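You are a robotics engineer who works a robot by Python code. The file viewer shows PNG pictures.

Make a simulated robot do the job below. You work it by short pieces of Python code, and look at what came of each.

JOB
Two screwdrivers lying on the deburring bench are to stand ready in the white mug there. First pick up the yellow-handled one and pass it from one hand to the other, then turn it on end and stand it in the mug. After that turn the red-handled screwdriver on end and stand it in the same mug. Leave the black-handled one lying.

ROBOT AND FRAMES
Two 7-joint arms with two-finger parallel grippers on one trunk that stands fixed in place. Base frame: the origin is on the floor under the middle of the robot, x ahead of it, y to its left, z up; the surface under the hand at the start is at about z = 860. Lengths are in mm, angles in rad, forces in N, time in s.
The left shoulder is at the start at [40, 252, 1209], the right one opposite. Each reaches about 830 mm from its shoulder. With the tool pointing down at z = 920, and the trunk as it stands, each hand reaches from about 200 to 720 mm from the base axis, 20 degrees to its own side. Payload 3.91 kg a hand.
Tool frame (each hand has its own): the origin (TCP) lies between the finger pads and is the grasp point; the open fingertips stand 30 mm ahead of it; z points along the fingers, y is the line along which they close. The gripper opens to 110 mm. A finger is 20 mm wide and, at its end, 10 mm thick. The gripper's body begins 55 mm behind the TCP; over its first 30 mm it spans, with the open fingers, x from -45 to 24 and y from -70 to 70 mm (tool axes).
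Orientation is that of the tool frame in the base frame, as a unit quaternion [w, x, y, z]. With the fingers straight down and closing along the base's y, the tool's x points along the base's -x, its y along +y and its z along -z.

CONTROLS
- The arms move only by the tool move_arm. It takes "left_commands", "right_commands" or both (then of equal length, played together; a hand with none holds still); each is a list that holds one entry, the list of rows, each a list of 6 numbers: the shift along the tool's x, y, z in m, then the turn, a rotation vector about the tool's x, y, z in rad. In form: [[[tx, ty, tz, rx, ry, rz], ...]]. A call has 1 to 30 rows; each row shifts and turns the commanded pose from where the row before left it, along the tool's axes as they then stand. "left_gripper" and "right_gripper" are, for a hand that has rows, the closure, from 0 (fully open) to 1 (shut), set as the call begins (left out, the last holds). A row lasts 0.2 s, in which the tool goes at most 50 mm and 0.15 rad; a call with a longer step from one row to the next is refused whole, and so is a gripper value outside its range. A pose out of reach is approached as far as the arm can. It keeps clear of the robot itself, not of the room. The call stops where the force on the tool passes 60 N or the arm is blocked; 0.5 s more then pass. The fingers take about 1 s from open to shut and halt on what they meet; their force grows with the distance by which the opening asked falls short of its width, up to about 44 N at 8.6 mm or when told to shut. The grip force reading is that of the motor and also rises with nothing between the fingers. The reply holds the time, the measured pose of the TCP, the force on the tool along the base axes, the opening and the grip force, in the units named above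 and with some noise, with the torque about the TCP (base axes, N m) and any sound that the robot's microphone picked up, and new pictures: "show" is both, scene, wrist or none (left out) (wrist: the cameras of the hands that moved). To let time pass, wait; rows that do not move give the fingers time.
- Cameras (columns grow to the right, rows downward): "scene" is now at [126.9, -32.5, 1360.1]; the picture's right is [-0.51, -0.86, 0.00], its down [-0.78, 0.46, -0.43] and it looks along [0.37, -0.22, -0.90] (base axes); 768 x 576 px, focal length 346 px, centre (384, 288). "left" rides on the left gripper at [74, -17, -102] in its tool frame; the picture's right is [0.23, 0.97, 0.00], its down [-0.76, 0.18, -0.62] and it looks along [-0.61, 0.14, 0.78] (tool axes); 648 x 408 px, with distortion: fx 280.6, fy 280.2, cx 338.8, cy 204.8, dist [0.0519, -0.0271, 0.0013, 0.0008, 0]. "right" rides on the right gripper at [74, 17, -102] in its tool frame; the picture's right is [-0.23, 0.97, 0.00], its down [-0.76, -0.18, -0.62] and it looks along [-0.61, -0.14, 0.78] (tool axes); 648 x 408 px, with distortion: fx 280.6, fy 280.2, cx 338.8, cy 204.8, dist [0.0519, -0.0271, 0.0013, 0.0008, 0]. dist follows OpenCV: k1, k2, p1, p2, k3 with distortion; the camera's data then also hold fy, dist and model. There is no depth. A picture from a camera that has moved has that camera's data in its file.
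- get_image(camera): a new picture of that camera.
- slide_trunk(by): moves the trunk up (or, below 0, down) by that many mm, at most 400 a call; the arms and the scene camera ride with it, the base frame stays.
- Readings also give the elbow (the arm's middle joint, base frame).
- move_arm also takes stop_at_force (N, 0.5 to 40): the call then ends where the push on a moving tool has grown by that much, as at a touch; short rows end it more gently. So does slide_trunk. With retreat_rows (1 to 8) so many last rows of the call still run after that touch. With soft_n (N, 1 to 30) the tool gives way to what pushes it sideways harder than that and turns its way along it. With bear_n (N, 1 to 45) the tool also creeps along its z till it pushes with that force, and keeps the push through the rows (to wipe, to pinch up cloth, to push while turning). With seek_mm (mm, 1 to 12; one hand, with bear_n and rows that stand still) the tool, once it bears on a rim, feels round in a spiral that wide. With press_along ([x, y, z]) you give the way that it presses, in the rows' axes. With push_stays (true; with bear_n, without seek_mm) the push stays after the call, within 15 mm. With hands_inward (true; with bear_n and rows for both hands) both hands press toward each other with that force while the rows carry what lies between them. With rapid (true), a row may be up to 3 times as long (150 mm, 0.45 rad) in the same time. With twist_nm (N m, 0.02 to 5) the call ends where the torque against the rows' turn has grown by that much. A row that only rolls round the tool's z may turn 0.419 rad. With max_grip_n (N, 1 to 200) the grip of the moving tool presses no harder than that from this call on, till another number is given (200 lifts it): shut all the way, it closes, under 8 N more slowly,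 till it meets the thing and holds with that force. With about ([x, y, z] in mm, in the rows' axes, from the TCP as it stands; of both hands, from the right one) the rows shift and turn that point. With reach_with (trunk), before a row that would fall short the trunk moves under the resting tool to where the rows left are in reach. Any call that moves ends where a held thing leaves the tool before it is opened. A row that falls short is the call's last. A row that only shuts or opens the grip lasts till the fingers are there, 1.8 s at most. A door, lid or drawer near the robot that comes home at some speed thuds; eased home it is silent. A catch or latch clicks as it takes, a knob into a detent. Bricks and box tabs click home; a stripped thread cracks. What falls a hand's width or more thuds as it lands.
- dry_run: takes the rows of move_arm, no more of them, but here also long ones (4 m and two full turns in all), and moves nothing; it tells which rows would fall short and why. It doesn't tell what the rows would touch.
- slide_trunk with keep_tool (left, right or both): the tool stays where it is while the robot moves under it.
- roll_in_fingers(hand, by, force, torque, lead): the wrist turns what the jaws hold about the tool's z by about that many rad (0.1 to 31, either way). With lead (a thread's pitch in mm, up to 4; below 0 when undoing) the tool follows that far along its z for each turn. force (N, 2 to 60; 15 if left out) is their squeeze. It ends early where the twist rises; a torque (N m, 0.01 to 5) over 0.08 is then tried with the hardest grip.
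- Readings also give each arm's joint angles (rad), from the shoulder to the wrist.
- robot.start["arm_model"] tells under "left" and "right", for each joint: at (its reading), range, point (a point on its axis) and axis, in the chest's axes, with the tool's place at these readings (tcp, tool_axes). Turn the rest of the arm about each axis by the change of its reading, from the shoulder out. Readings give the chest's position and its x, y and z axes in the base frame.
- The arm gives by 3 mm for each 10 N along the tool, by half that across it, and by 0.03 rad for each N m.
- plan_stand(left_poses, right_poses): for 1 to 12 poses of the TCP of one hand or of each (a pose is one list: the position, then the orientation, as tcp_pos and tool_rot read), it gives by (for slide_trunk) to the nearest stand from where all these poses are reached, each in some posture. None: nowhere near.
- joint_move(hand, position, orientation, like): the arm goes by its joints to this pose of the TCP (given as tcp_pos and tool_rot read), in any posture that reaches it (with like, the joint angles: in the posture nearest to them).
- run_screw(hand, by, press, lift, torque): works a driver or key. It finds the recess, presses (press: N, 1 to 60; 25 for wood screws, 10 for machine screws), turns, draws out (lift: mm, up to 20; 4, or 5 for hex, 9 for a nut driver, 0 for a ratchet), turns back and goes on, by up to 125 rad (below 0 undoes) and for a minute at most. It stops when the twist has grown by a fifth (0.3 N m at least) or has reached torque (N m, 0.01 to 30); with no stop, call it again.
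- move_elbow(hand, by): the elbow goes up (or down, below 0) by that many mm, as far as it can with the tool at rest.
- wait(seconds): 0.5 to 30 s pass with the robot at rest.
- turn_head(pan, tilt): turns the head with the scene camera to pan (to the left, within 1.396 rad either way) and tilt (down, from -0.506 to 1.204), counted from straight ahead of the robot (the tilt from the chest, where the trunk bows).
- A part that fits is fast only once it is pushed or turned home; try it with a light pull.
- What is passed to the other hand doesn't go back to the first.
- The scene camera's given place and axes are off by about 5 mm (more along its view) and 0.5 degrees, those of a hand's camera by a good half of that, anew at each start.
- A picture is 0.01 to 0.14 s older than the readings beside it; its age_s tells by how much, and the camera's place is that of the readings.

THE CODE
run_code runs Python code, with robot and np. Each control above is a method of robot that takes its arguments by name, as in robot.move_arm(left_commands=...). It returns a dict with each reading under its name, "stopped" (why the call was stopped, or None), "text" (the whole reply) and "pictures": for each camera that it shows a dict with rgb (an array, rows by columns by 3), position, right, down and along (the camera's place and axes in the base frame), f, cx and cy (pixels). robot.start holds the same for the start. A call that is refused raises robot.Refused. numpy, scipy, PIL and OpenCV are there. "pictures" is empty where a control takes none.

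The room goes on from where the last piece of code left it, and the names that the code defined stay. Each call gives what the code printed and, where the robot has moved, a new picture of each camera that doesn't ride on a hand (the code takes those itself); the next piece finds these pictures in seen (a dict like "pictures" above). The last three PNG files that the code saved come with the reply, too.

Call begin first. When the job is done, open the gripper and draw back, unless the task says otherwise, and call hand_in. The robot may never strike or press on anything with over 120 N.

Request:
begin()

```text
The code runs in /workdir/runs/start0.
time_s: 0.0
left_tcp_pos: [360.3, 64.0, 1261.5]
left_tool_rot: [0.001, 0.0, 1.0, -0.001]
left_contact_force: [0.3, -0.2, -0.1]
left_moment: [0.05, -0.03, 0.01]
left_grip_width: 110.0
left_grip_force: 0.0
left_joint angles: [2.309, 0.394, -1.302, 1.81, 2.073, -1.868, 1.548]
left_elbow: [326.2, 350.6, 1345.4]
right_tcp_pos: [398.8, -298.5, 1201.6]
right_tool_rot: [0.0, 0.0, 1.0, 0.0]
right_contact_force: [1.0, -0.4, -0.7]
right_moment: [-0.01, 0.04, 0.0]
right_grip_width: 109.9
right_grip_force: 0.0
right_joint angles: [-0.113, 2.285, 0.693, 1.969, 2.211, -1.447, 0.754]
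right_elbow: [159.2, -494.9, 1411.2]
trunk travel left (down, up): [-465.0, 50.0]
chest position: [21.1, 0.5, 1215.3]
chest axes: [[0.9503, -0.0004, -0.3115], [0.0004, 1.0, 0.0], [0.3115, -0.0001, 0.9503]]
head pan, tilt: [-0.529, 1.127]
at 0 s; pictures: scene
```

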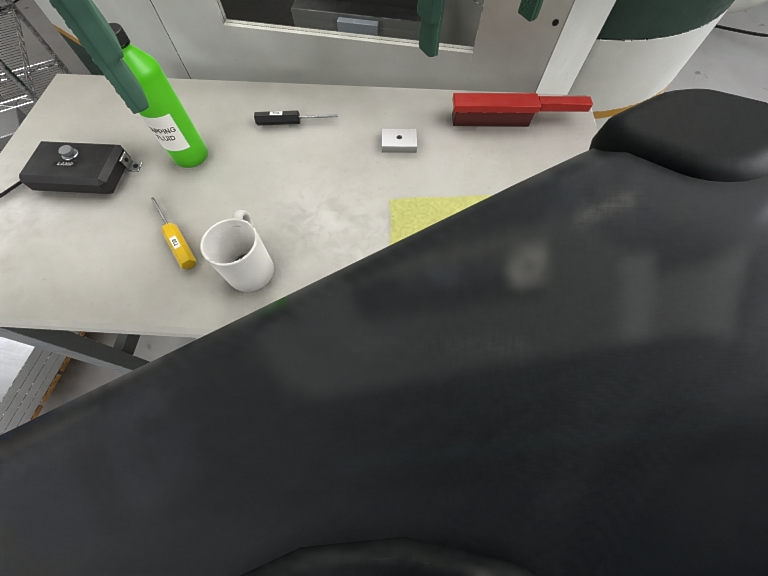

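```python
import numpy as np, cv2, json
from PIL import Image
print(robot.start.keys())
print(robot.start['arm_model'])
for c in ['left','right','scene']:
    r=robot.get_image(camera=c)
    p=r['pictures'][c]
    print({k:v for k,v in p.items() if k!='rgb'})
    im=Image.fromarray(p['rgb']); im=im.resize((im.width*2,im.height*2),Image.LANCZOS); im.save(f'{c}.png')
print(r.keys()); print(r['text'])
```

```text
dict_keys(['stopped', 'text', 'time_s', 'left_tcp_pos', 'left_tool_rot', 'left_contact_force', 'left_moment', 'left_grip_width', 'left_grip_force', 'left_joint angles', 'left_elbow', 'right_tcp_pos', 'right_tool_rot', 'right_contact_force', 'right_moment', 'right_grip_width', 'right_grip_force', 'right_joint angles', 'right_elbow', 'trunk travel left (down, up)', 'chest position', 'chest axes', 'head pan, tilt', 'pictures', 'arm_model'])
{'left': {'at': [2.30977, 0.39392, -1.30114, 1.80938, 2.0738, -1.86803, 1.54793], 'range': [[-1.15192, 2.96706], [-0.40143, 2.56563], [-2.56563, 2.56563], [0.03491, 2.51327], [-2.86234, 2.86234], [-2.00713, 2.00713], [-3.00197, 3.00197]], 'point': [[20.0, 182.0, 0.0], [20.0, 252.0, 0.0], [88.2, 290.3, 62.1], [250.0, 353.0, 220.4], [263.7, 264.0, 269.8], [249.1, 64.4, 329.6], [266.2, 64.3, 277.4]], 'axis': [[0.0, -1.0, 0.0], [-0.6735, 0.0, 0.7392], [-0.6826, -0.3838, -0.6219], [0.7247, -0.2459, -0.6436], [0.0699, 0.9555, -0.2864], [-0.95, -0.0239, -0.3115], [-0.3116, 0.0011, 0.9502]], 'slides': [False, False, False, False, False, False, False], 'tcp': [308.3, 64.2, 149.1], 'tool_axes': [[-0.9502, -0.001, -0.3116], [-0.0006, 1.0, -0.0014], [0.3116, -0.0011, -0.9502]]}, 'right': {'at': [-0.11362, 2.28429, 0.69272, 1.96891, 2.21203, -1.44775, 0.75381], 'range': [[-1.15192, 2.96706], [-0.40143, 2.56563], [-2.56563, 2.56563], [0.03491,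 2.51327], [-2.86234, 2.86234], [-2.00713, 2.00713], [-3.00197, 3.00197]], 'point': [[20.0, -182.0, 0.0], [20.0, -252.0, 0.0], [27.4, -327.5, 64.9], [69.3, -491.1, 228.2], [152.3, -440.4, 261.5], [304.0, -298.7, 284.4], [321.2, -298.7, 232.2]], 'axis': [[0.0, -1.0, 0.0], [-0.9936, 0.0, 0.1133], [0.0742, -0.7561, 0.6503], [-0.5685, 0.5037, 0.6505], [0.7264, 0.6784, 0.1096], [0.6495, -0.7299, 0.2132], [0.3122, 0.0002, -0.95]], 'slides': [False, False, False, False, False, False, False], 'tcp': [363.3, -298.7, 103.9], 'tool_axes': [[-0.95, 0.0012, -0.3122], [0.001, 1.0, 0.0005], [0.3122, 0.0002, -0.95]]}}
{'position': array([ 285.3,   46.1, 1363.2]), 'right': array([-0.2274,  0.9738, -0.0011]), 'down': array([0.7611, 0.1784, 0.6236]), 'along': array([ 0.6075,  0.141 , -0.7817]), 'f': 280.6, 'cx': 338.8, 'cy': 204.8, 'fy': 280.2, 'dist': array([ 0.0519, -0.0271,  0.0013,  0.0008,  0.    ]), 'model': 'radial', 'age_s': 0.046}
{'position': array([ 325.5, -281.2, 1303. ]), 'right': array([2.302e-01, 9.731e-01, 8.000e-04]), 'down': array([ 0.7605, -0.1804,  0.6237]), 'along': array([ 0.6072, -0.143 , -0.7816]), 'f': 280.6, 'cx': 338.8, 'cy': 204.8, 'fy': 280.2, 'dist': array([ 0.0519, -0.0271,  0.0013,  0.0008,  0.    ]), 'model': 'radial', 'age_s': 0.032}
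{'position': array([ 126.9,  -32.5, 1360.1]), 'right': array([-0.505 , -0.8631,  0.    ]), 'down': array([-0.7796,  0.4562, -0.4291]), 'along': array([ 0.3703, -0.2167, -0.9033]), 'f': 346.5, 'cx': 384.0, 'cy': 288.0, 'age_s': 0.043}
dict_keys(['stopped', 'text', 'taken', 'pictures'])
taken
at 0 s; pictures: left.png, right.png, scene.png
```

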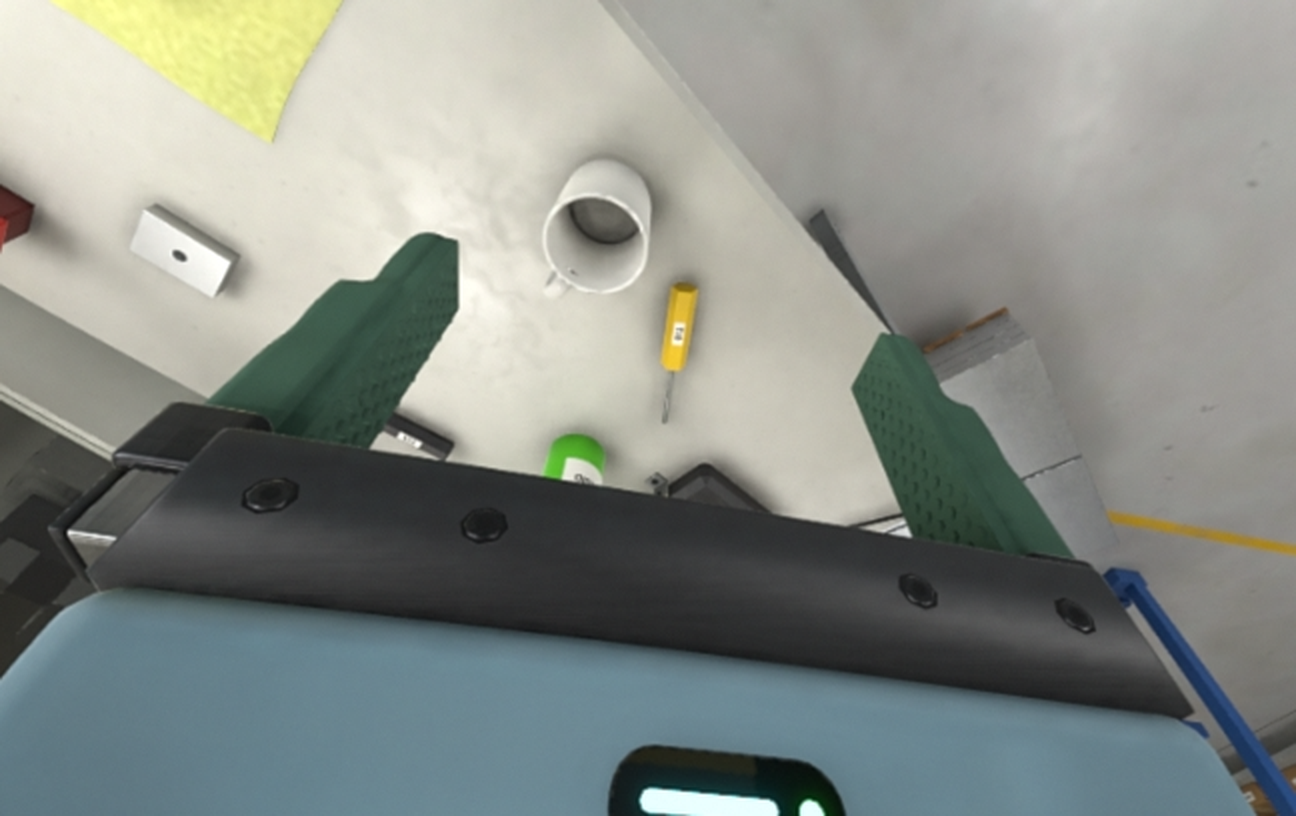

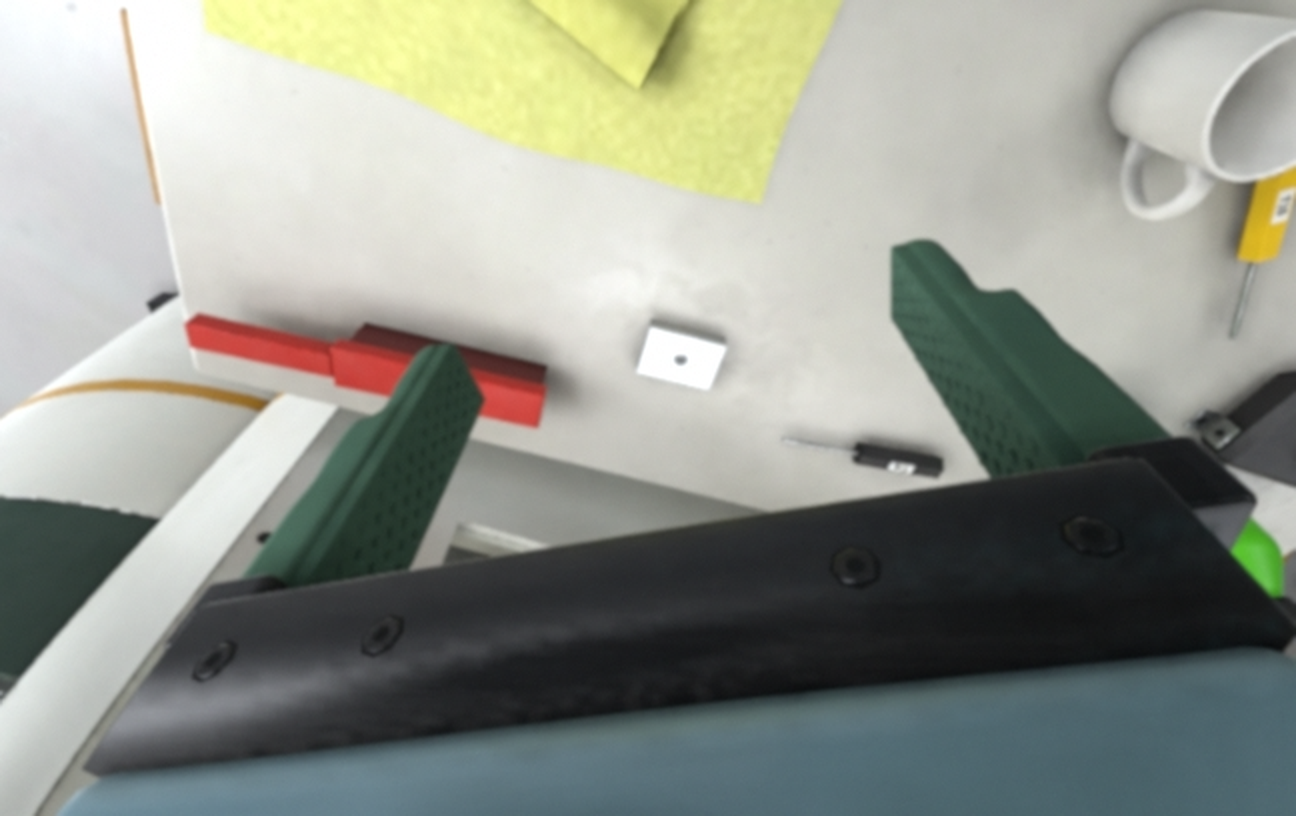

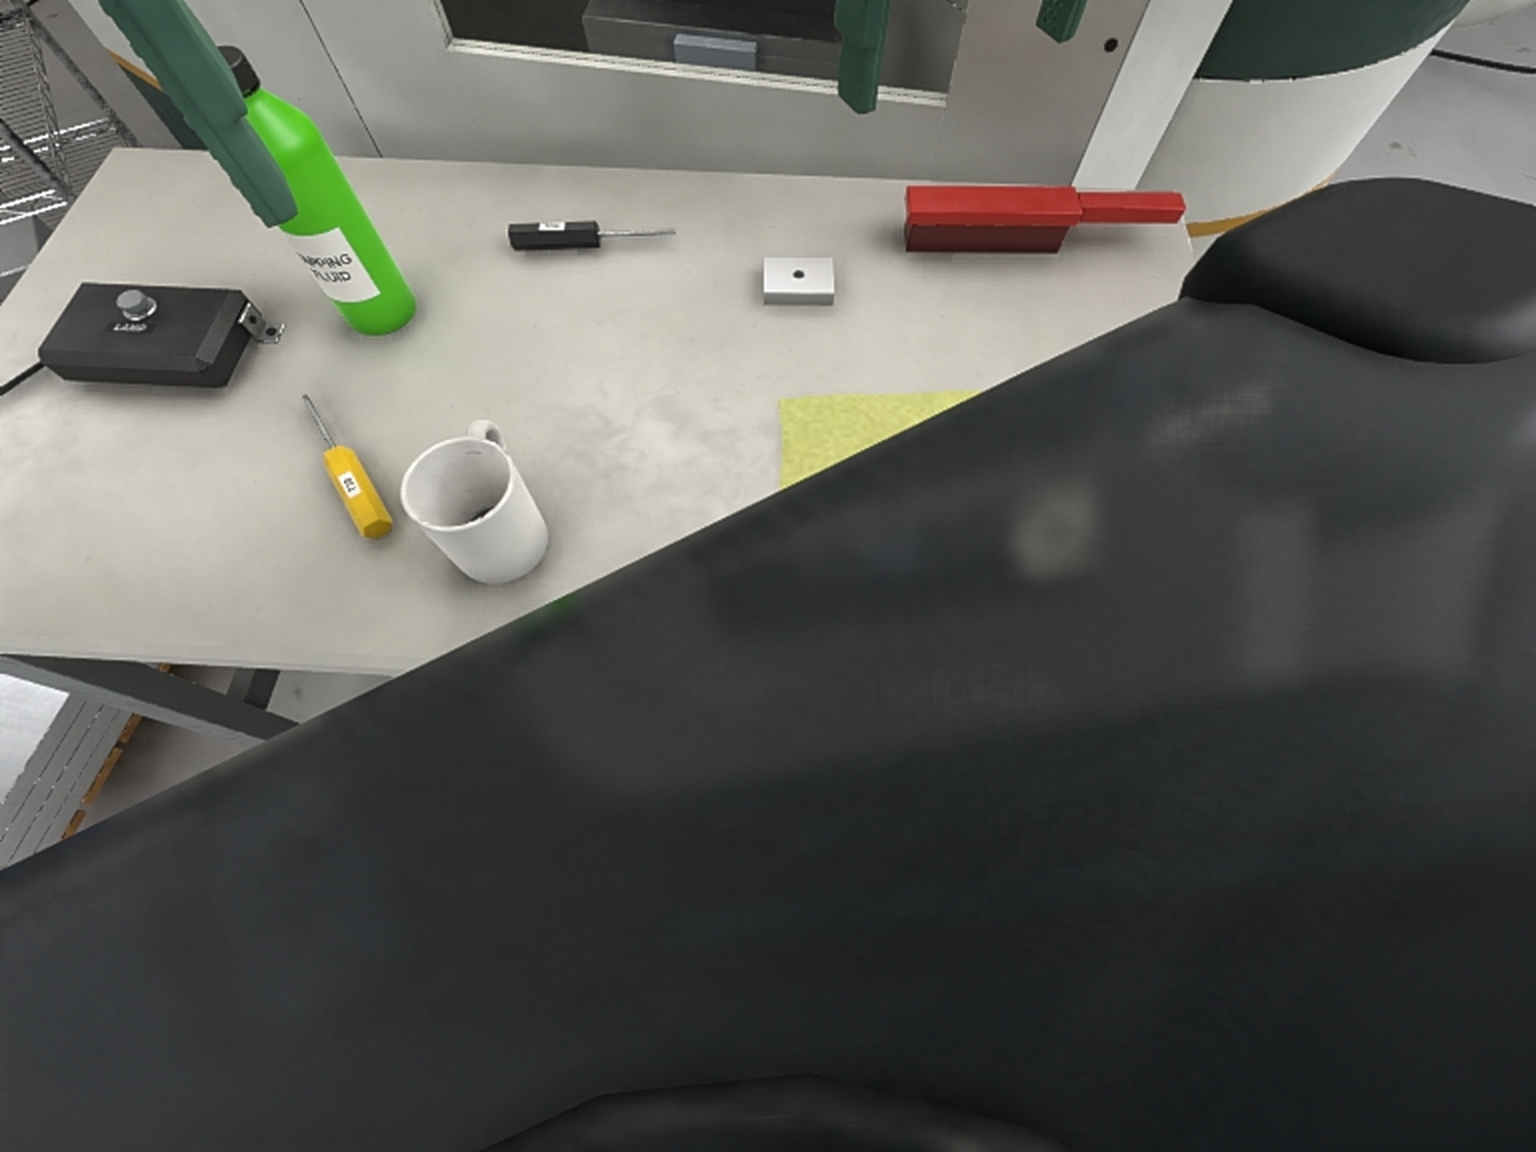

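```python
from scipy.spatial.transform import Rotation as Rot
np.set_printoptions(precision=1,suppress=True,linewidth=160)
def q2R(q): return Rot.from_quat([q[1],q[2],q[3],q[0]]).as_matrix()
def R2q(R):
    q=Rot.from_matrix(R).as_quat(); return [float(q[3]),float(q[0]),float(q[1]),float(q[2])]
def ray(p,u,v):
    if 'dist' in p:
        K=np.array([[p['f'],0,p['cx']],[0,p['fy'],p['cy']],[0,0,1.]])
        x,y=cv2.undistortPoints(np.array([[[u,v]]],float),K,np.array(p['dist'],float))[0,0]
    else:
        x,y=(u-p['cx'])/p['f'],(v-p['cy'])/p['f']
    d=np.array(p['right'])*x+np.array(p['down'])*y+np.array(p['along'])
    return np.array(p['position'],float),d/np.linalg.norm(d)
def onz(p,u,v,z):
    o,d=ray(p,u,v); return o+d*(z-o[2])/d[2]
def proj(p,X):
    X=np.atleast_2d(np.array(X,float))-p['position']
    c=np.stack([X@p['right'],X@p['down'],X@p['along']],1)
    if 'dist' in p:
        K=np.array([[p['f'],0,p['cx']],[0,p['fy'],p['cy']],[0,0,1.]])
        return cv2.projectPoints(c,np.zeros(3),np.zeros(3),K,np.array(p['dist'],float))[0][:,0]
    return np.stack([c[:,0]/c[:,2]*p['f']+p['cx'],c[:,1]/c[:,2]*p['f']+p['cy']],1)
def tri(*obs):
    A=np.zeros((3,3));b=np.zeros(3);rs=[]
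    for p,u,v in obs:
        o,d=ray(p,u,v);M=np.eye(3)-np.outer(d,d);A+=M;b+=M@o;rs.append((o,M))
    X=np.linalg.solve(A,b)
    return X,[round(float(np.linalg.norm(M@(X-o))),1) for o,M in rs]
def snap(c,name=None,s=2):
    p=robot.get_image(camera=c)['pictures'][c]
    if name is not False:
        im=Image.fromarray(p['rgb']); im=im.resize((im.width*s,im.height*s),Image.LANCZOS); im.save(f'{name or c}.png')
    return p
def crop(p,u0,v0,u1,v1,name,s=6):
    im=Image.fromarray(p['rgb']).crop((u0,v0,u1,v1)); im=im.resize((im.width*s,im.height*s),Image.BICUBIC); im.save(name+'.png')
L0=snap('left',False);R0=snap('right',False);S0=snap('scene',False)
def h(u,v): return (u/2-0.25,v/2-0.25)
print('ytip',tri((L0,*h(665,421)),(R0,*h(1233,336)),(S0,*h(305,396))))
print('yneck',tri((L0,*h(673,370)),(R0,*h(1255,260)),(S0,*h(335,449))))
print('yend',tri((L0,*h(686,288)),(S0,*h(377,528))))
print('rim',tri((L0,*h(596,243)),(S0,*h(457,483))))
print('hole',tri((L0,*h(180,255)),(R0,*h(680,359)),(S0,*h(798,274))))
print('cloth',tri((L0,*h(272,142)),(R0,*h(761,204)),(S0,*h(780,399))))
print('blacktip',tri((R0,*h(783,440)),(S0,*h(675,231))))
for n,uv in dict(bottle=(383,305),c1=(113,149),c2=(1185,195),e1=(0,655),e2=(400,675),box1=(225,387),box2=(45,370)).items(): print(n,onz(S0,*h(*uv),860))
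for n,uv in dict(cl1=(207,33),cl2=(840,0),fold=(640,85),edge=(130,10)).items(): print(n,onz(R0,*h(*uv),860))
```

```text
ytip (array([682.5, 119.3, 878.4]), [3.9, 2.1, 4.4])
yneck (array([611.2, 112. , 879.1]), [4.1, 1.0, 4.8])
yend (array([521.9, 104.5, 872.1]), [3.9, 3.9])
rim (array([460.5,  21.6, 957.2]), [2.1, 2.1])
hole (array([ 598.9, -344. ,  870.8]), [3.3, 3.6, 1.9])
cloth (array([ 482.2, -252.5,  858.2]), [3.1, 3.1, 0.1])
blacktip (array([ 721.7, -265.9,  868.7]), [3.6, 3.6])
bottle [777.6  25.1 860. ]
c1 [1167.6  216.7  860. ]
c2 [ 498.7 -772.1  860. ]
e1 [569.3 383.6 860. ]
e2 [400.7 126.8 860. ]
box1 [750.2 180.9 860. ]
box2 [855.6 321.2 860. ]
cl1 [ 294.2 -587.1  860. ]
cl2 [ 370.9 -187.   860. ]
fold [ 386.1 -322.1  860. ]
edge [ 271.  -626.6  860. ]
at 0 s; pictures: none, as the robot has not moved
```

```python
ST=dict(robot.start)
def upd(r):
    for k,v in r.items():
        if k!='pictures': ST[k]=v
    return r
def pose(hd): return np.array(ST[hd+'_tcp_pos'],float), q2R(ST[hd+'_tool_rot'])
def mkrows(p0,R0_,p1,R1,n=None,step=35,astep=0.11):
    p1=np.array(p1,float)
    rv=Rot.from_matrix(R0_.T@R1).as_rotvec()
    if n is None: n=max(1,int(np.ceil(max(np.linalg.norm(p1-p0)/step,np.linalg.norm(rv)/astep))))
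    rows=[];R=R0_.copy();dR=Rot.from_rotvec(rv/n).as_matrix()
    for i in range(n):
        rows.append([float(x) for x in list(R.T@(p1-p0)/n/1000)+list(rv/n)]);R=R@dR
    return rows
def status(hd=None):
    for x in ([hd] if hd else ['left','right']):
        p,R=pose(x)
        print(x,p,'z',np.round(R[:,2],2).tolist(),'x',np.round(R[:,0],2).tolist(),'F',ST[x+'_contact_force'],'M',ST[x+'_moment'],'w',ST[x+'_grip_width'],'gf',ST[x+'_grip_force'],'q',ST[x+'_joint angles'],'el',ST[x+'_elbow'])
def go(hd,p1=None,R1=None,step=35,astep=0.11,grip=None,quiet=False,**kw):
    p0,R0_=pose(hd)
    if p1 is None:p1=p0
    if R1 is None:R1=R0_
    rows=mkrows(p0,R0_,p1,R1,step=step,astep=astep)
    for i in range(0,len(rows),30):
        a={hd+'_commands':[rows[i:i+30]]}
        if grip is not None:a[hd+'_gripper']=grip
        r=upd(robot.move_arm(**a,**kw))
        if r['stopped']: print('STOPPED',r['stopped']);break
    p,R=pose(hd)
    e=np.linalg.norm(p-p1);ea=np.linalg.norm(Rot.from_matrix(R.T@R1).as_rotvec())
    if not quiet: status(hd)
    if e>3 or ea>0.03: print('  ERR',round(e,1),round(ea,3),r['text'][-400:])
    return r
def dry(hd,*tg):
    p0,R0_=pose(hd);rows=[]
    for p1,R1 in tg:
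        n=max(1,min(30//len(tg),int(np.ceil(max(np.linalg.norm(np.array(p1)-p0)/40,np.linalg.norm(Rot.from_matrix(R0_.T@R1).as_rotvec())/0.13)))))
        rows+=mkrows(p0,R0_,p1,R1,n=n);p0=np.array(p1,float);R0_=R1
    r=robot.dry_run(**{hd+'_commands':[rows]});print(r['text']);return r
def Rz(a): return Rot.from_euler('z',a,degrees=True).as_matrix()
def Ry(a): return Rot.from_euler('y',a,degrees=True).as_matrix()
def Rx(a): return Rot.from_euler('x',a,degrees=True).as_matrix()
DOWN=np.diag([-1.,1,-1])
dry('right',([350,-330,1180],Ry(35)@DOWN))
r=go('right',[350,-330,1180],Ry(35)@DOWN)
print(r['text'])
R1=snap('right')
```

```text
every row is in reach
right [ 347.8 -329.3 1178. ] z [-0.57, 0.01, -0.82] x [-0.82, 0.0, 0.57] F [0.2, 0.7, -0.7] M [0.0, 0.03, -0.01] w 109.9 gf 0.0 q [-0.276, 2.33, 0.606, 1.81, 2.494, -1.824, 0.607] el [195.9, -480.4, 1396.5]
  ERR 3.1 0.006 dth: 109.9
right_grip_force: 0.0
right_joint angles: [-0.276, 2.33, 0.606, 1.81, 2.494, -1.824, 0.607]
right_elbow: [195.9, -480.4, 1396.5]
right joints allow a turn about the tool's z of: [2.618, -3.84]
trunk travel left (down, up): [-465.0, 50.0]
chest position: [21.1, 0.4, 1215.4]
chest axes: [[0.9503, 0.0, -0.3114], [0.0, 1.0, 0.0001], [0.3114, -0.0001, 0.9503]]
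head pan, tilt: [-0.529, 1.127]
time_s: 1.6
left_tcp_pos: [360.2, 63.9, 1261.6]
left_tool_rot: [0.001, 0.0, 1.0, -0.001]
left_contact_force: [-0.1, -0.1, -0.2]
left_moment: [-0.02, 0.03, 0.0]
left_grip_width: 110.0
left_grip_force: 0.1
left_joint angles: [2.309, 0.393, -1.3, 1.81, 2.073, -1.868, 1.548]
left_elbow: [326.2, 350.6, 1345.4]
right_tcp_pos: [347.8, -329.3, 1178.0]
right_tool_rot: [-0.301, 0.001, 0.954, 0.003]
right_contact_force: [0.2, 0.7, -0.7]
right_moment: [0.0, 0.03, -0.01]
right_grip_width: 109.9
right_grip_force: 0.0
right_joint angles: [-0.276, 2.33, 0.606, 1.81, 2.494, -1.824, 0.607]
right_elbow: [195.9, -480.4, 1396.5]
right joints allow a turn about the tool's z of: [2.618, -3.84]
trunk travel left (down, up): [-465.0, 50.0]
chest position: [21.1, 0.4, 1215.4]
chest axes: [[0.9503, 0.0, -0.3114], [0.0, 1.0, 0.0001], [0.3114, -0.0001, 0.9503]]
head pan, tilt: [-0.529, 1.127]
at 2 s; pictures: scene, right.png
```

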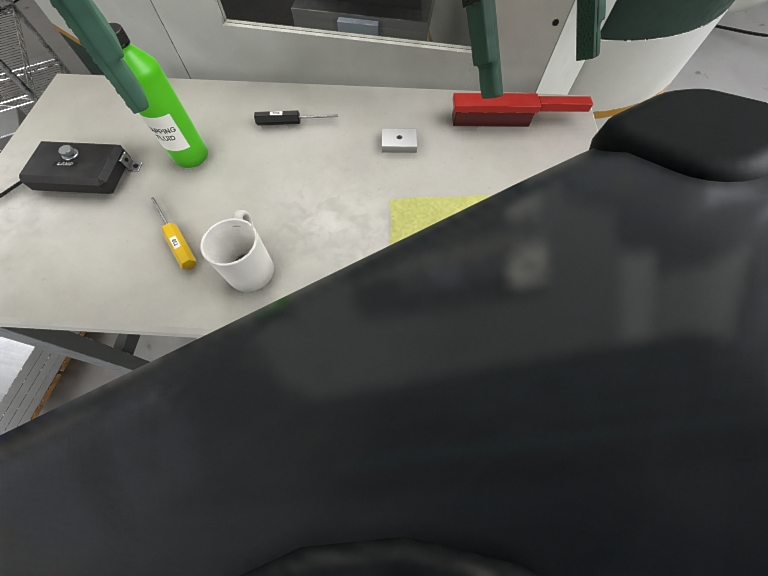

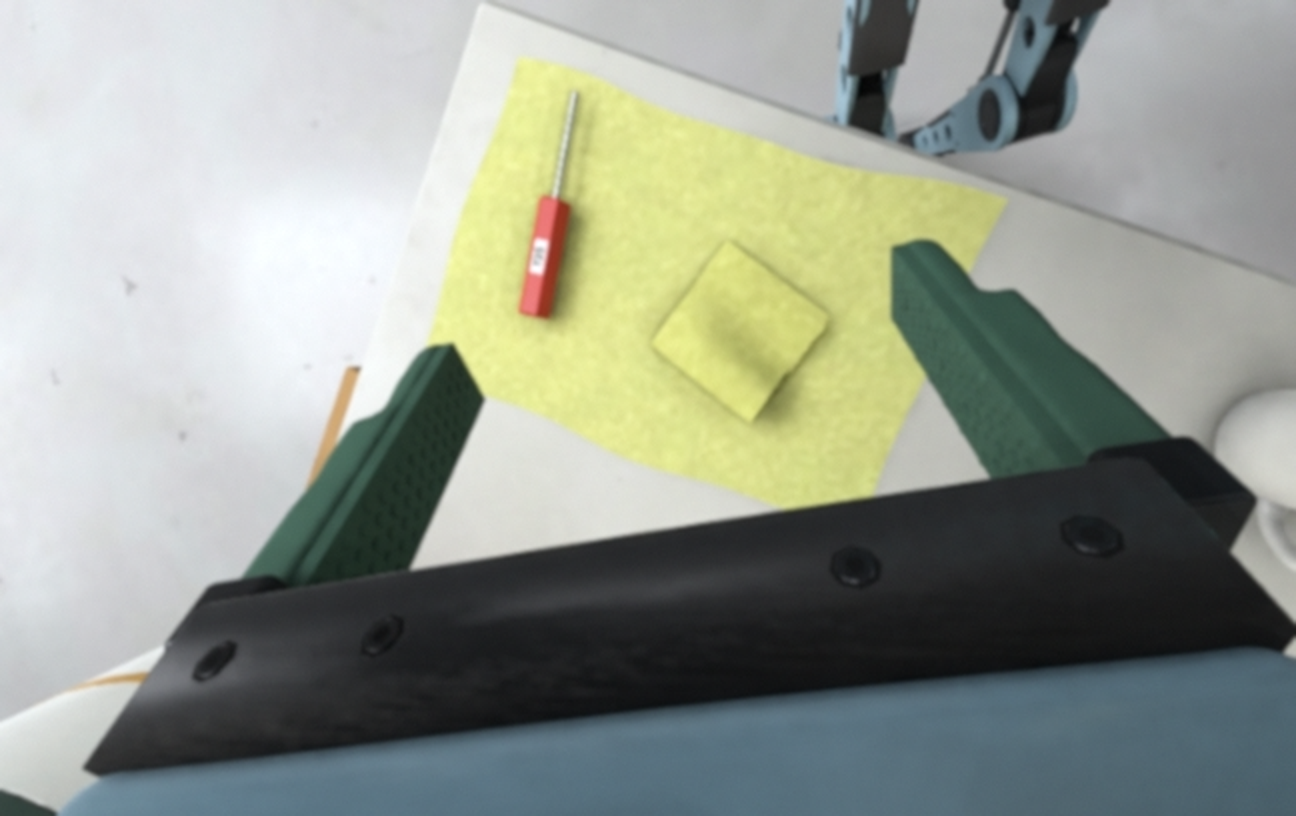

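```python
for n,uv in dict(rtip=(575,92),rneck=(555,200),rend=(534,314)).items(): print(n,onz(R1,*h(*uv),874))
for n,uv in dict(corner=(483,3),edge=(1296,283),c1=(520,58),c2=(1006,200),s1=(728,240),s2=(828,322),s3=(752,420),s4=(652,343)).items(): print(n,onz(R1,*h(*uv),860))
print(tri((R0,*h(640,85)),(R1,*h(752,420))))
for uv in [(544,235),(650,240),(600,195),(597,294)]: print(onz(L0,*h(*uv),957))
crop(L0,255,65,375,225,'a',6)
crop(S0,135,185,295,305,'b',7)
crop(R1,230,30,430,220,'c',5)
```

```text
rtip [ 118.6 -403.8  874. ]
rneck [ 192.  -435.4  874. ]
rend [ 273.5 -470.2  874. ]
corner [  29.3 -465.   860. ]
edge [358.7  58.6 860. ]
c1 [  76.1 -444.6  860. ]
c2 [ 262.8 -112.7  860. ]
s1 [ 246.7 -310.7  860. ]
s2 [ 323.5 -247.5  860. ]
s3 [ 387.6 -317.2  860. ]
s4 [ 312.8 -384.2  860. ]
(array([ 382.5, -317.6,  898.3]), [1.8, 1.8])
[462.3 -14.6 957. ]
[448.   62.2 957. ]
[424.2  21.5 957. ]
[500.8  29.9 957. ]
at 2 s; pictures: a.png, b.png, c.png
```

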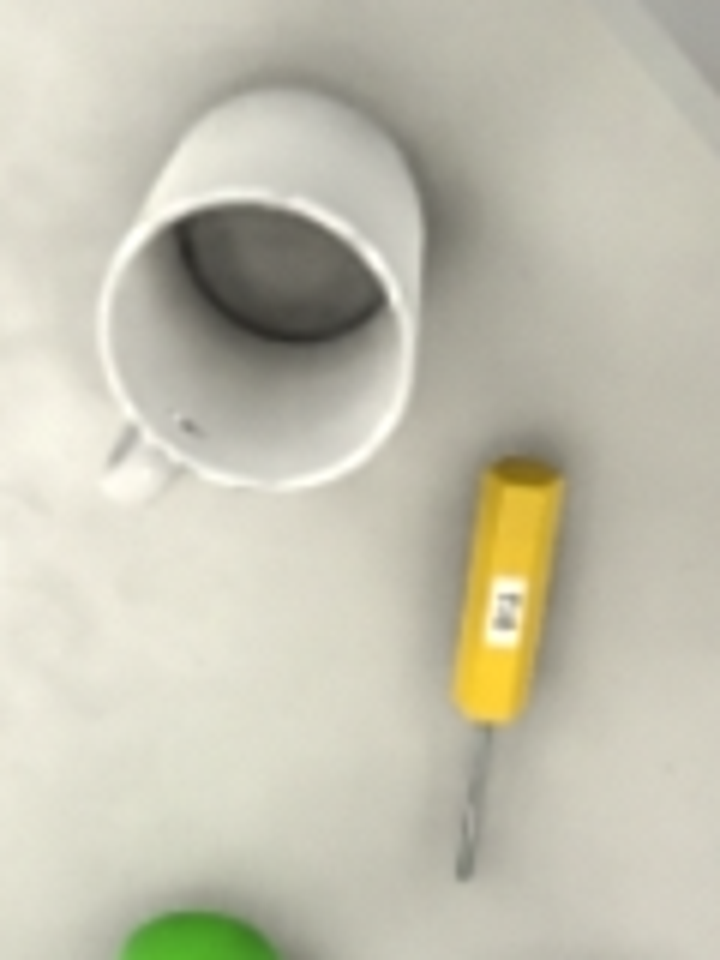

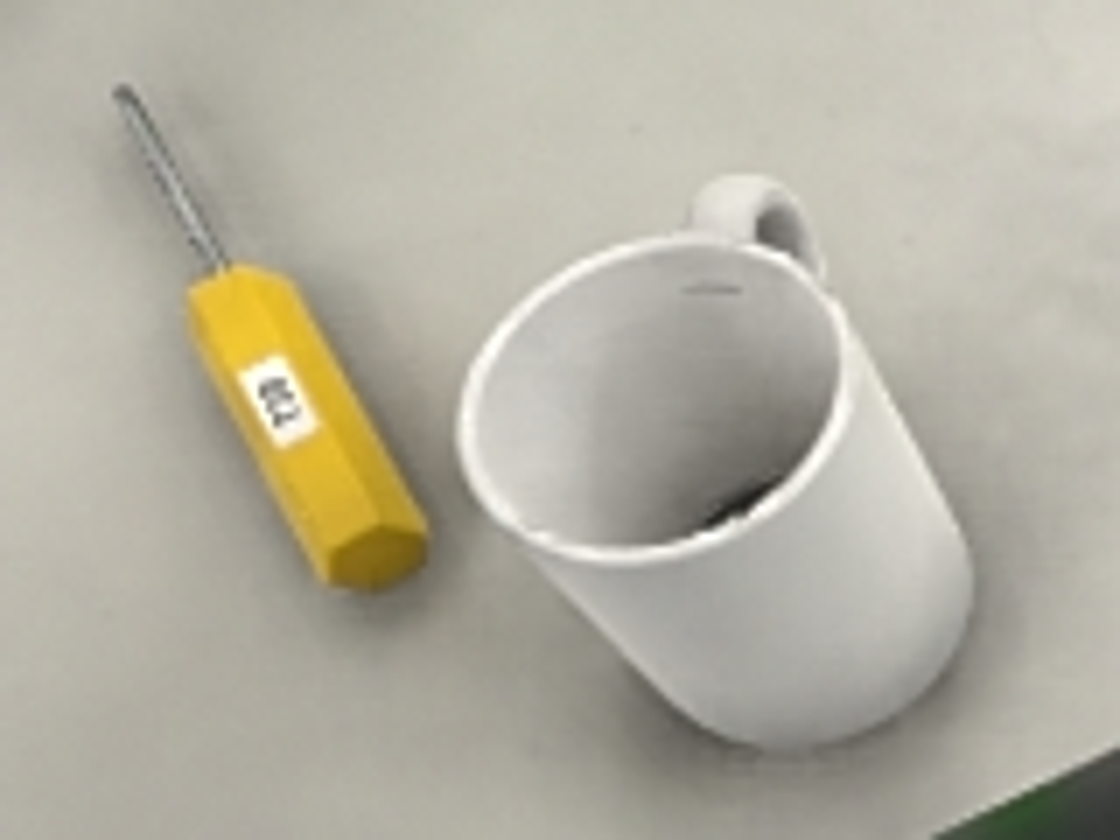

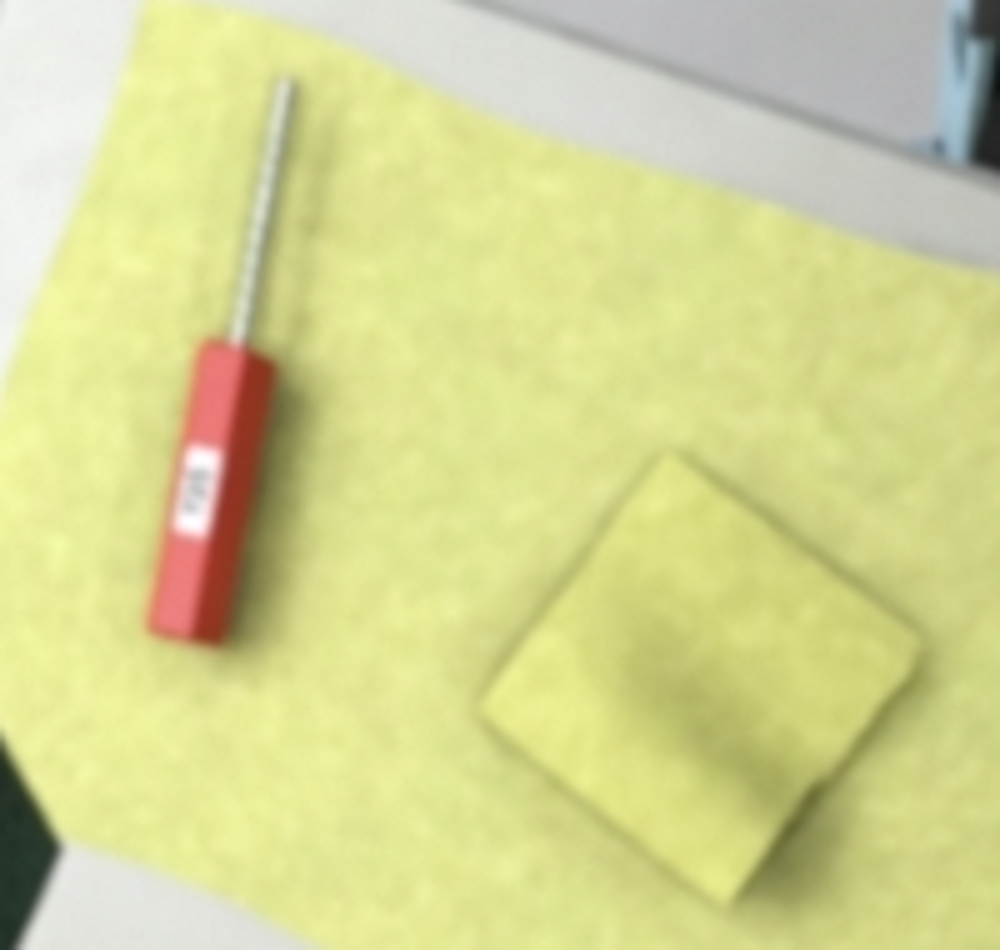

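```python
RY=Rz(5.3)@DOWN
dry('left',([560,108,1100],RY),([588,110,893],RY))
r=go('left',[520,104,1100],RY)
L1=snap('left')
```

```text
every row is in reach
left [ 520.3  102.3 1097.6] z [-0.0, 0.0, -1.0] x [-1.0, -0.1, 0.0] F [-0.4, 0.6, 0.7] M [0.01, -0.01, 0.04] w 110.0 gf 0.1 q [2.086, 0.415, -1.63, 1.494, 1.756, -1.609, 1.173] el [349.9, 359.3, 1271.0]
at 4 s; pictures: scene, left.png
```

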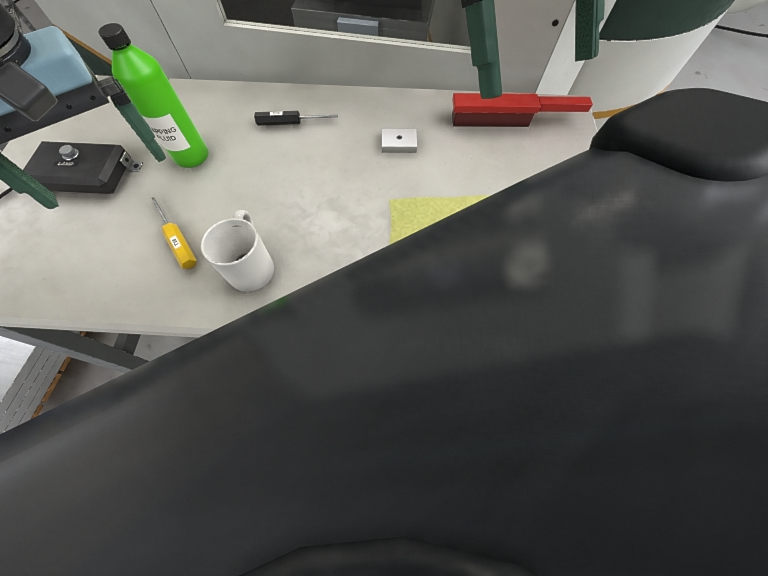

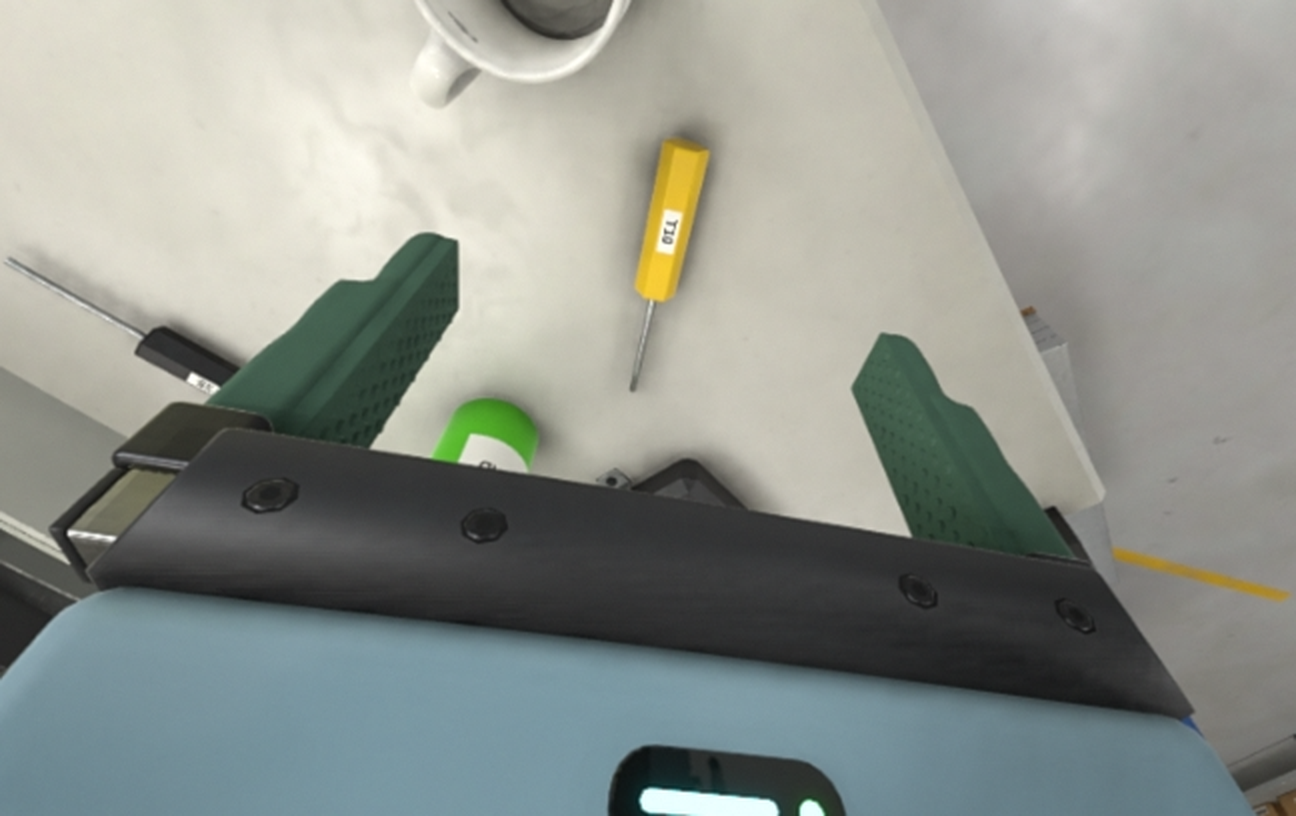

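```python
print('ytip',tri((L0,*h(665,421)),(L1,*h(633,389))))
print('yneck',tri((L0,*h(673,370)),(L1,*h(654,298))))
print('yend',tri((L0,*h(686,288)),(L1,*h(686,146))))
for uv in [(633,389),(654,298),(686,146),(663,141),(710,151),(636,291),(675,297)]: print(onz(L1,*h(*uv),873))
r=go('left',[575,109,980],RY,grip=0.4)
L2=snap('left')
```

```text
ytip (array([691.6, 125.2, 864.9]), [0.3, 0.3])
yneck (array([603.3, 114.9, 889.7]), [0.4, 0.4])
yend (array([520.4, 107.8, 871.8]), [0.4, 0.4])
[685.7 124.3 873. ]
[611.6 117.4 873. ]
[520.1 107.3 873. ]
[521.7  94.8 873. ]
[518.4 120.5 873. ]
[610.6 105.1 873. ]
[606.7 129.9 873. ]
left [575.1 109.4 979.6] z [-0.0, -0.0, -1.0] x [-1.0, -0.09, 0.0] F [-1.1, 0.7, -0.5] M [0.06, -0.01, 0.0] w 66.4 gf 0.2 q [1.913, 0.328, -1.733, 1.244, 1.642, -1.431, 1.004] el [364.5, 331.3, 1206.6]
at 5 s; pictures: scene, left.png
```

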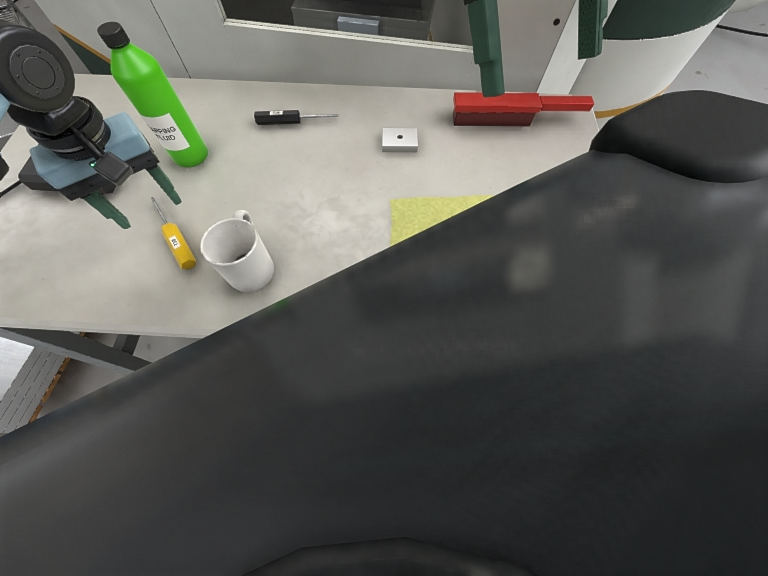

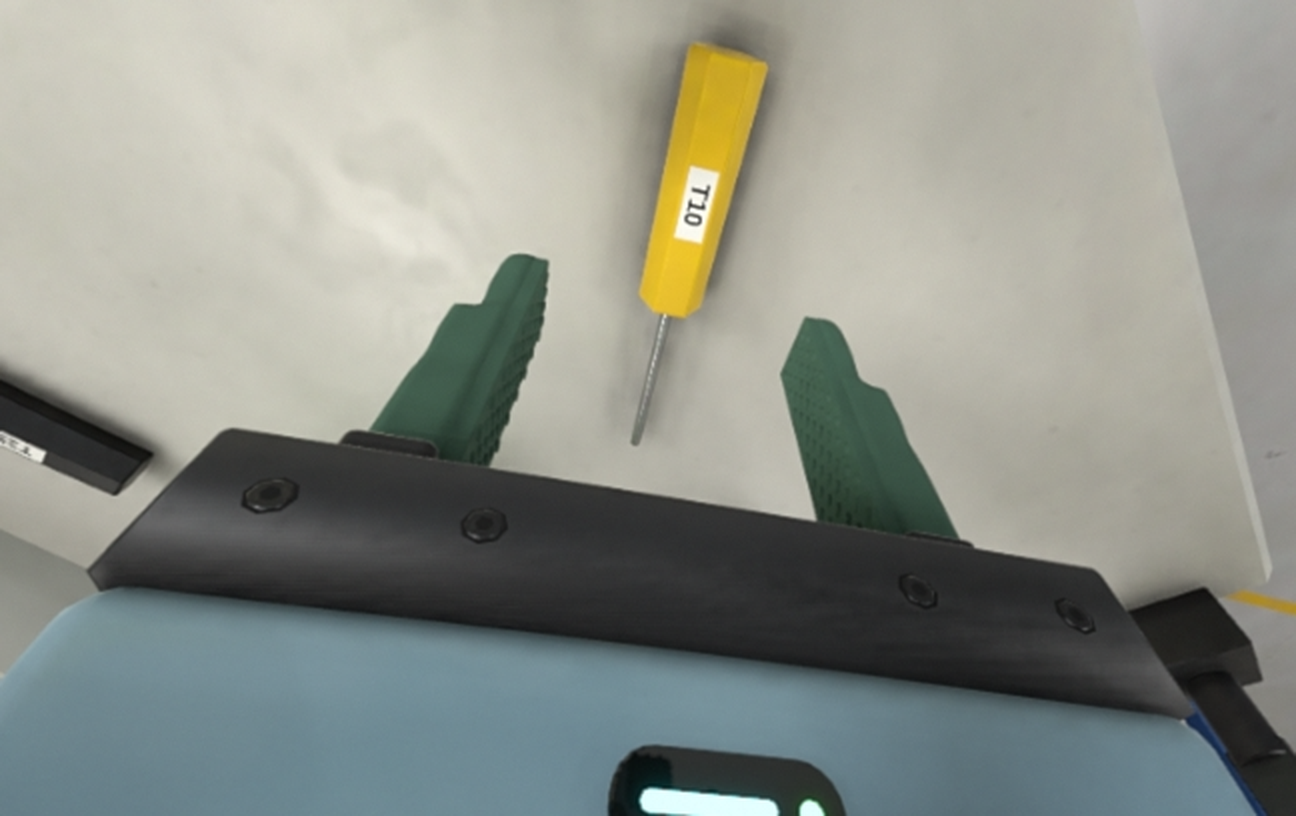

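```python
print('ytip',tri((L0,*h(665,421)),(L1,*h(633,389)),(L2,*h(636,443))))
print('c1',tri((L1,*h(663,141)),(L2,*h(690,45))))
print('c2',tri((L1,*h(710,151)),(L2,*h(768,64))))
print('c3',tri((L1,*h(636,291)),(L2,*h(640,294))))
print('c4',tri((L1,*h(675,297)),(L2,*h(701,305))))
for uv in [(636,443),(690,45),(768,64),(640,294),(701,305)]: print(onz(L2,*h(*uv),872))
p,R=pose('left')
print(proj(L2,[p+R@np.array([sx*10,sy*33.2,30]) for sx in (1,-1) for sy in (1,-1)])*2)
```

```text
ytip (array([685.5, 123.8, 873.2]), [0.5, 0.4, 0.4])
c1 (array([521.1,  94.5, 875.8]), [0.2, 0.2])
c2 (array([518.7, 120.2, 871. ]), [0.5, 0.5])
c3 (array([811.5, 139.1, 467.3]), [0.2, 0.2])
c4 (array([621.6, 135.3, 839.6]), [1.1, 1.1])
[687.  123.8 872. ]
[521.5  94.5 872. ]
[518.4 119.6 872. ]
[607.8 103.1 872. ]
[604.5 128.4 872. ]
[[811.  320.7]
 [559.7 267.3]
 [784.9 380.4]
 [552.5 335.1]]
at 5 s; pictures: none, as the robot has not moved
```

```python
RY=Rz(5.8)@DOWN
r=go('left',[587,113.3,915],RY,step=25,grip=0.5)
r=go('left',[587,113.3,893],RY,step=5,stop_at_force=6)
L3=snap('left')
```

```text
left [587.2 113.6 916.7] z [0.0, 0.0, -1.0] x [-1.0, -0.1, -0.0] F [-0.1, 0.7, 0.3] M [0.01, -0.01, 0.0] w 55.4 gf 0.1 q [1.812, 0.288, -1.773, 1.131, 1.599, -1.337, 0.942] el [365.6, 318.0, 1176.8]
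left [587.2 114.  892.9] z [-0.0, -0.0, -1.0] x [-0.99, -0.1, 0.0] F [0.0, -0.3, 0.6] M [0.03, 0.01, -0.02] w 55.4 gf 0.1 q [1.77, 0.271, -1.777, 1.094, 1.578, -1.307, 0.935] el [364.3, 312.0, 1165.0]
at 8 s; pictures: scene, left.png
```

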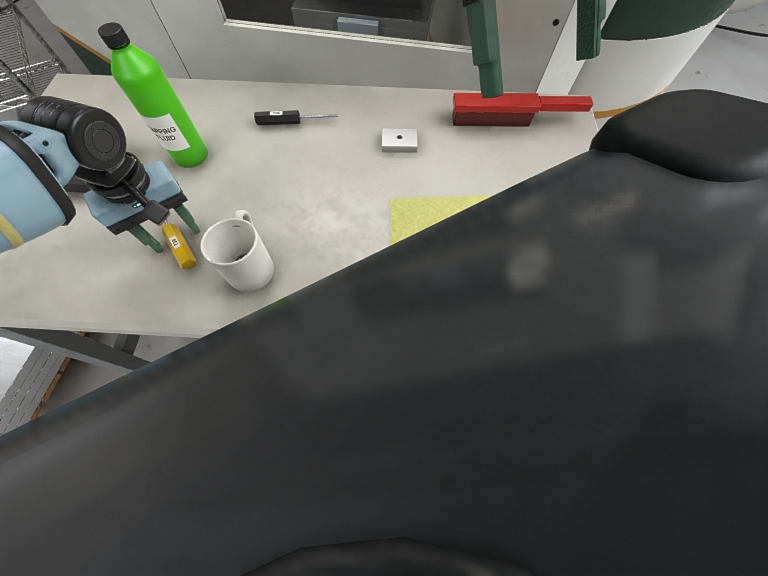

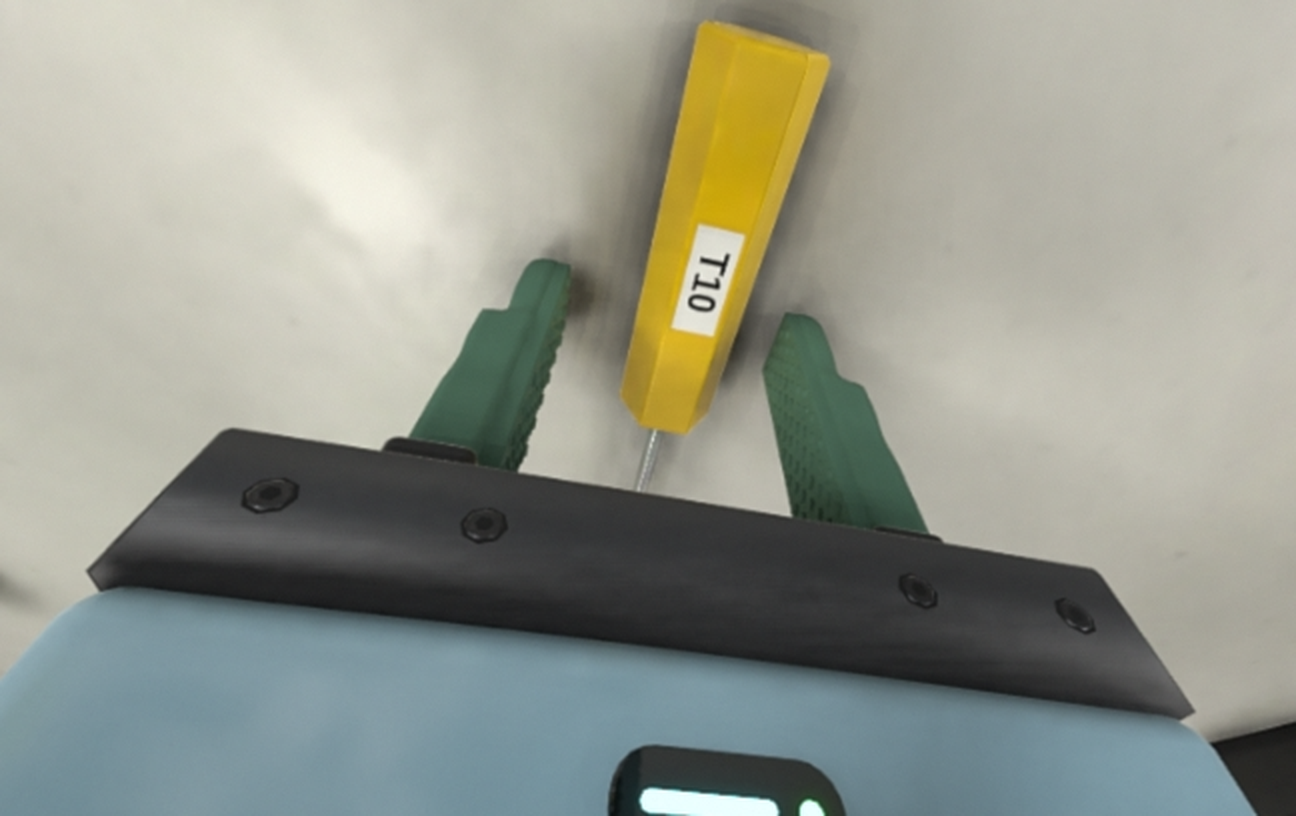

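```python
print('c1',tri((L1,*h(663,141)),(L2,*h(690,45)),(L3,*h(698,24))))
print('c2',tri((L1,*h(710,151)),(L2,*h(768,64)),(L3,*h(831,59))))
print('lab',tri((L1,*h(655,251)),(L2,*h(674,236)),(L3,*h(671,328))))
print('lab',tri((L1,*h(683,212)),(L2,*h(719,172)),(L3,*h(744,235))))
def grip(hd,g,n=1,**kw):
    r=upd(robot.move_arm(**{hd+'_commands':[[[0,0,0,0,0,0]]*n],hd+'_gripper':g},**kw)); status(hd); 
    if r['stopped']: print(r['stopped'])
    return r
r=grip('left',1.0,max_grip_n=30)
r=upd(robot.wait(seconds=0.5));status('left')
L4=snap('left','a')
p,R=pose('left')
r=go('left',p+[0,0,40],RY,step=10)
L5=snap('left','b')
```

```text
c1 (array([522.1,  95. , 871. ]), [0.1, 0.7, 0.7])
c2 (array([519.1, 120.6, 870. ]), [0.3, 0.9, 0.8])
lab (array([575.1, 107.5, 887. ]), [0.6, 0.6, 0.6])
lab (array([550.3, 115.2, 885.6]), [0.7, 0.7, 0.5])
left [587.1 113.2 892.1] z [0.0, 0.0, -1.0] x [-0.99, -0.1, -0.0] F [-0.3, -0.1, 0.3] M [0.04, 0.0, -0.02] w 24.5 gf 28.6 q [1.768, 0.271, -1.777, 1.094, 1.576, -1.306, 0.935] el [363.0, 312.5, 1161.8]
left [587.1 113.2 892. ] z [-0.0, -0.0, -1.0] x [-0.99, -0.1, 0.0] F [0.2, -0.2, 0.0] M [0.01, 0.01, 0.01] w 24.5 gf 28.0 q [1.768, 0.271, -1.777, 1.093, 1.576, -1.306, 0.935] el [363.0, 312.5, 1161.8]
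left [586.9 112.  932.6] z [-0.0, 0.0, -1.0] x [-0.99, -0.1, -0.0] F [0.2, 0.7, -0.2] M [0.01, -0.01, 0.01] w 24.5 gf 27.8 q [1.826, 0.297, -1.742, 1.147, 1.593, -1.374, 0.955] el [366.6, 318.1, 1183.5]
at 11 s; pictures: scene, a.png, b.png
```

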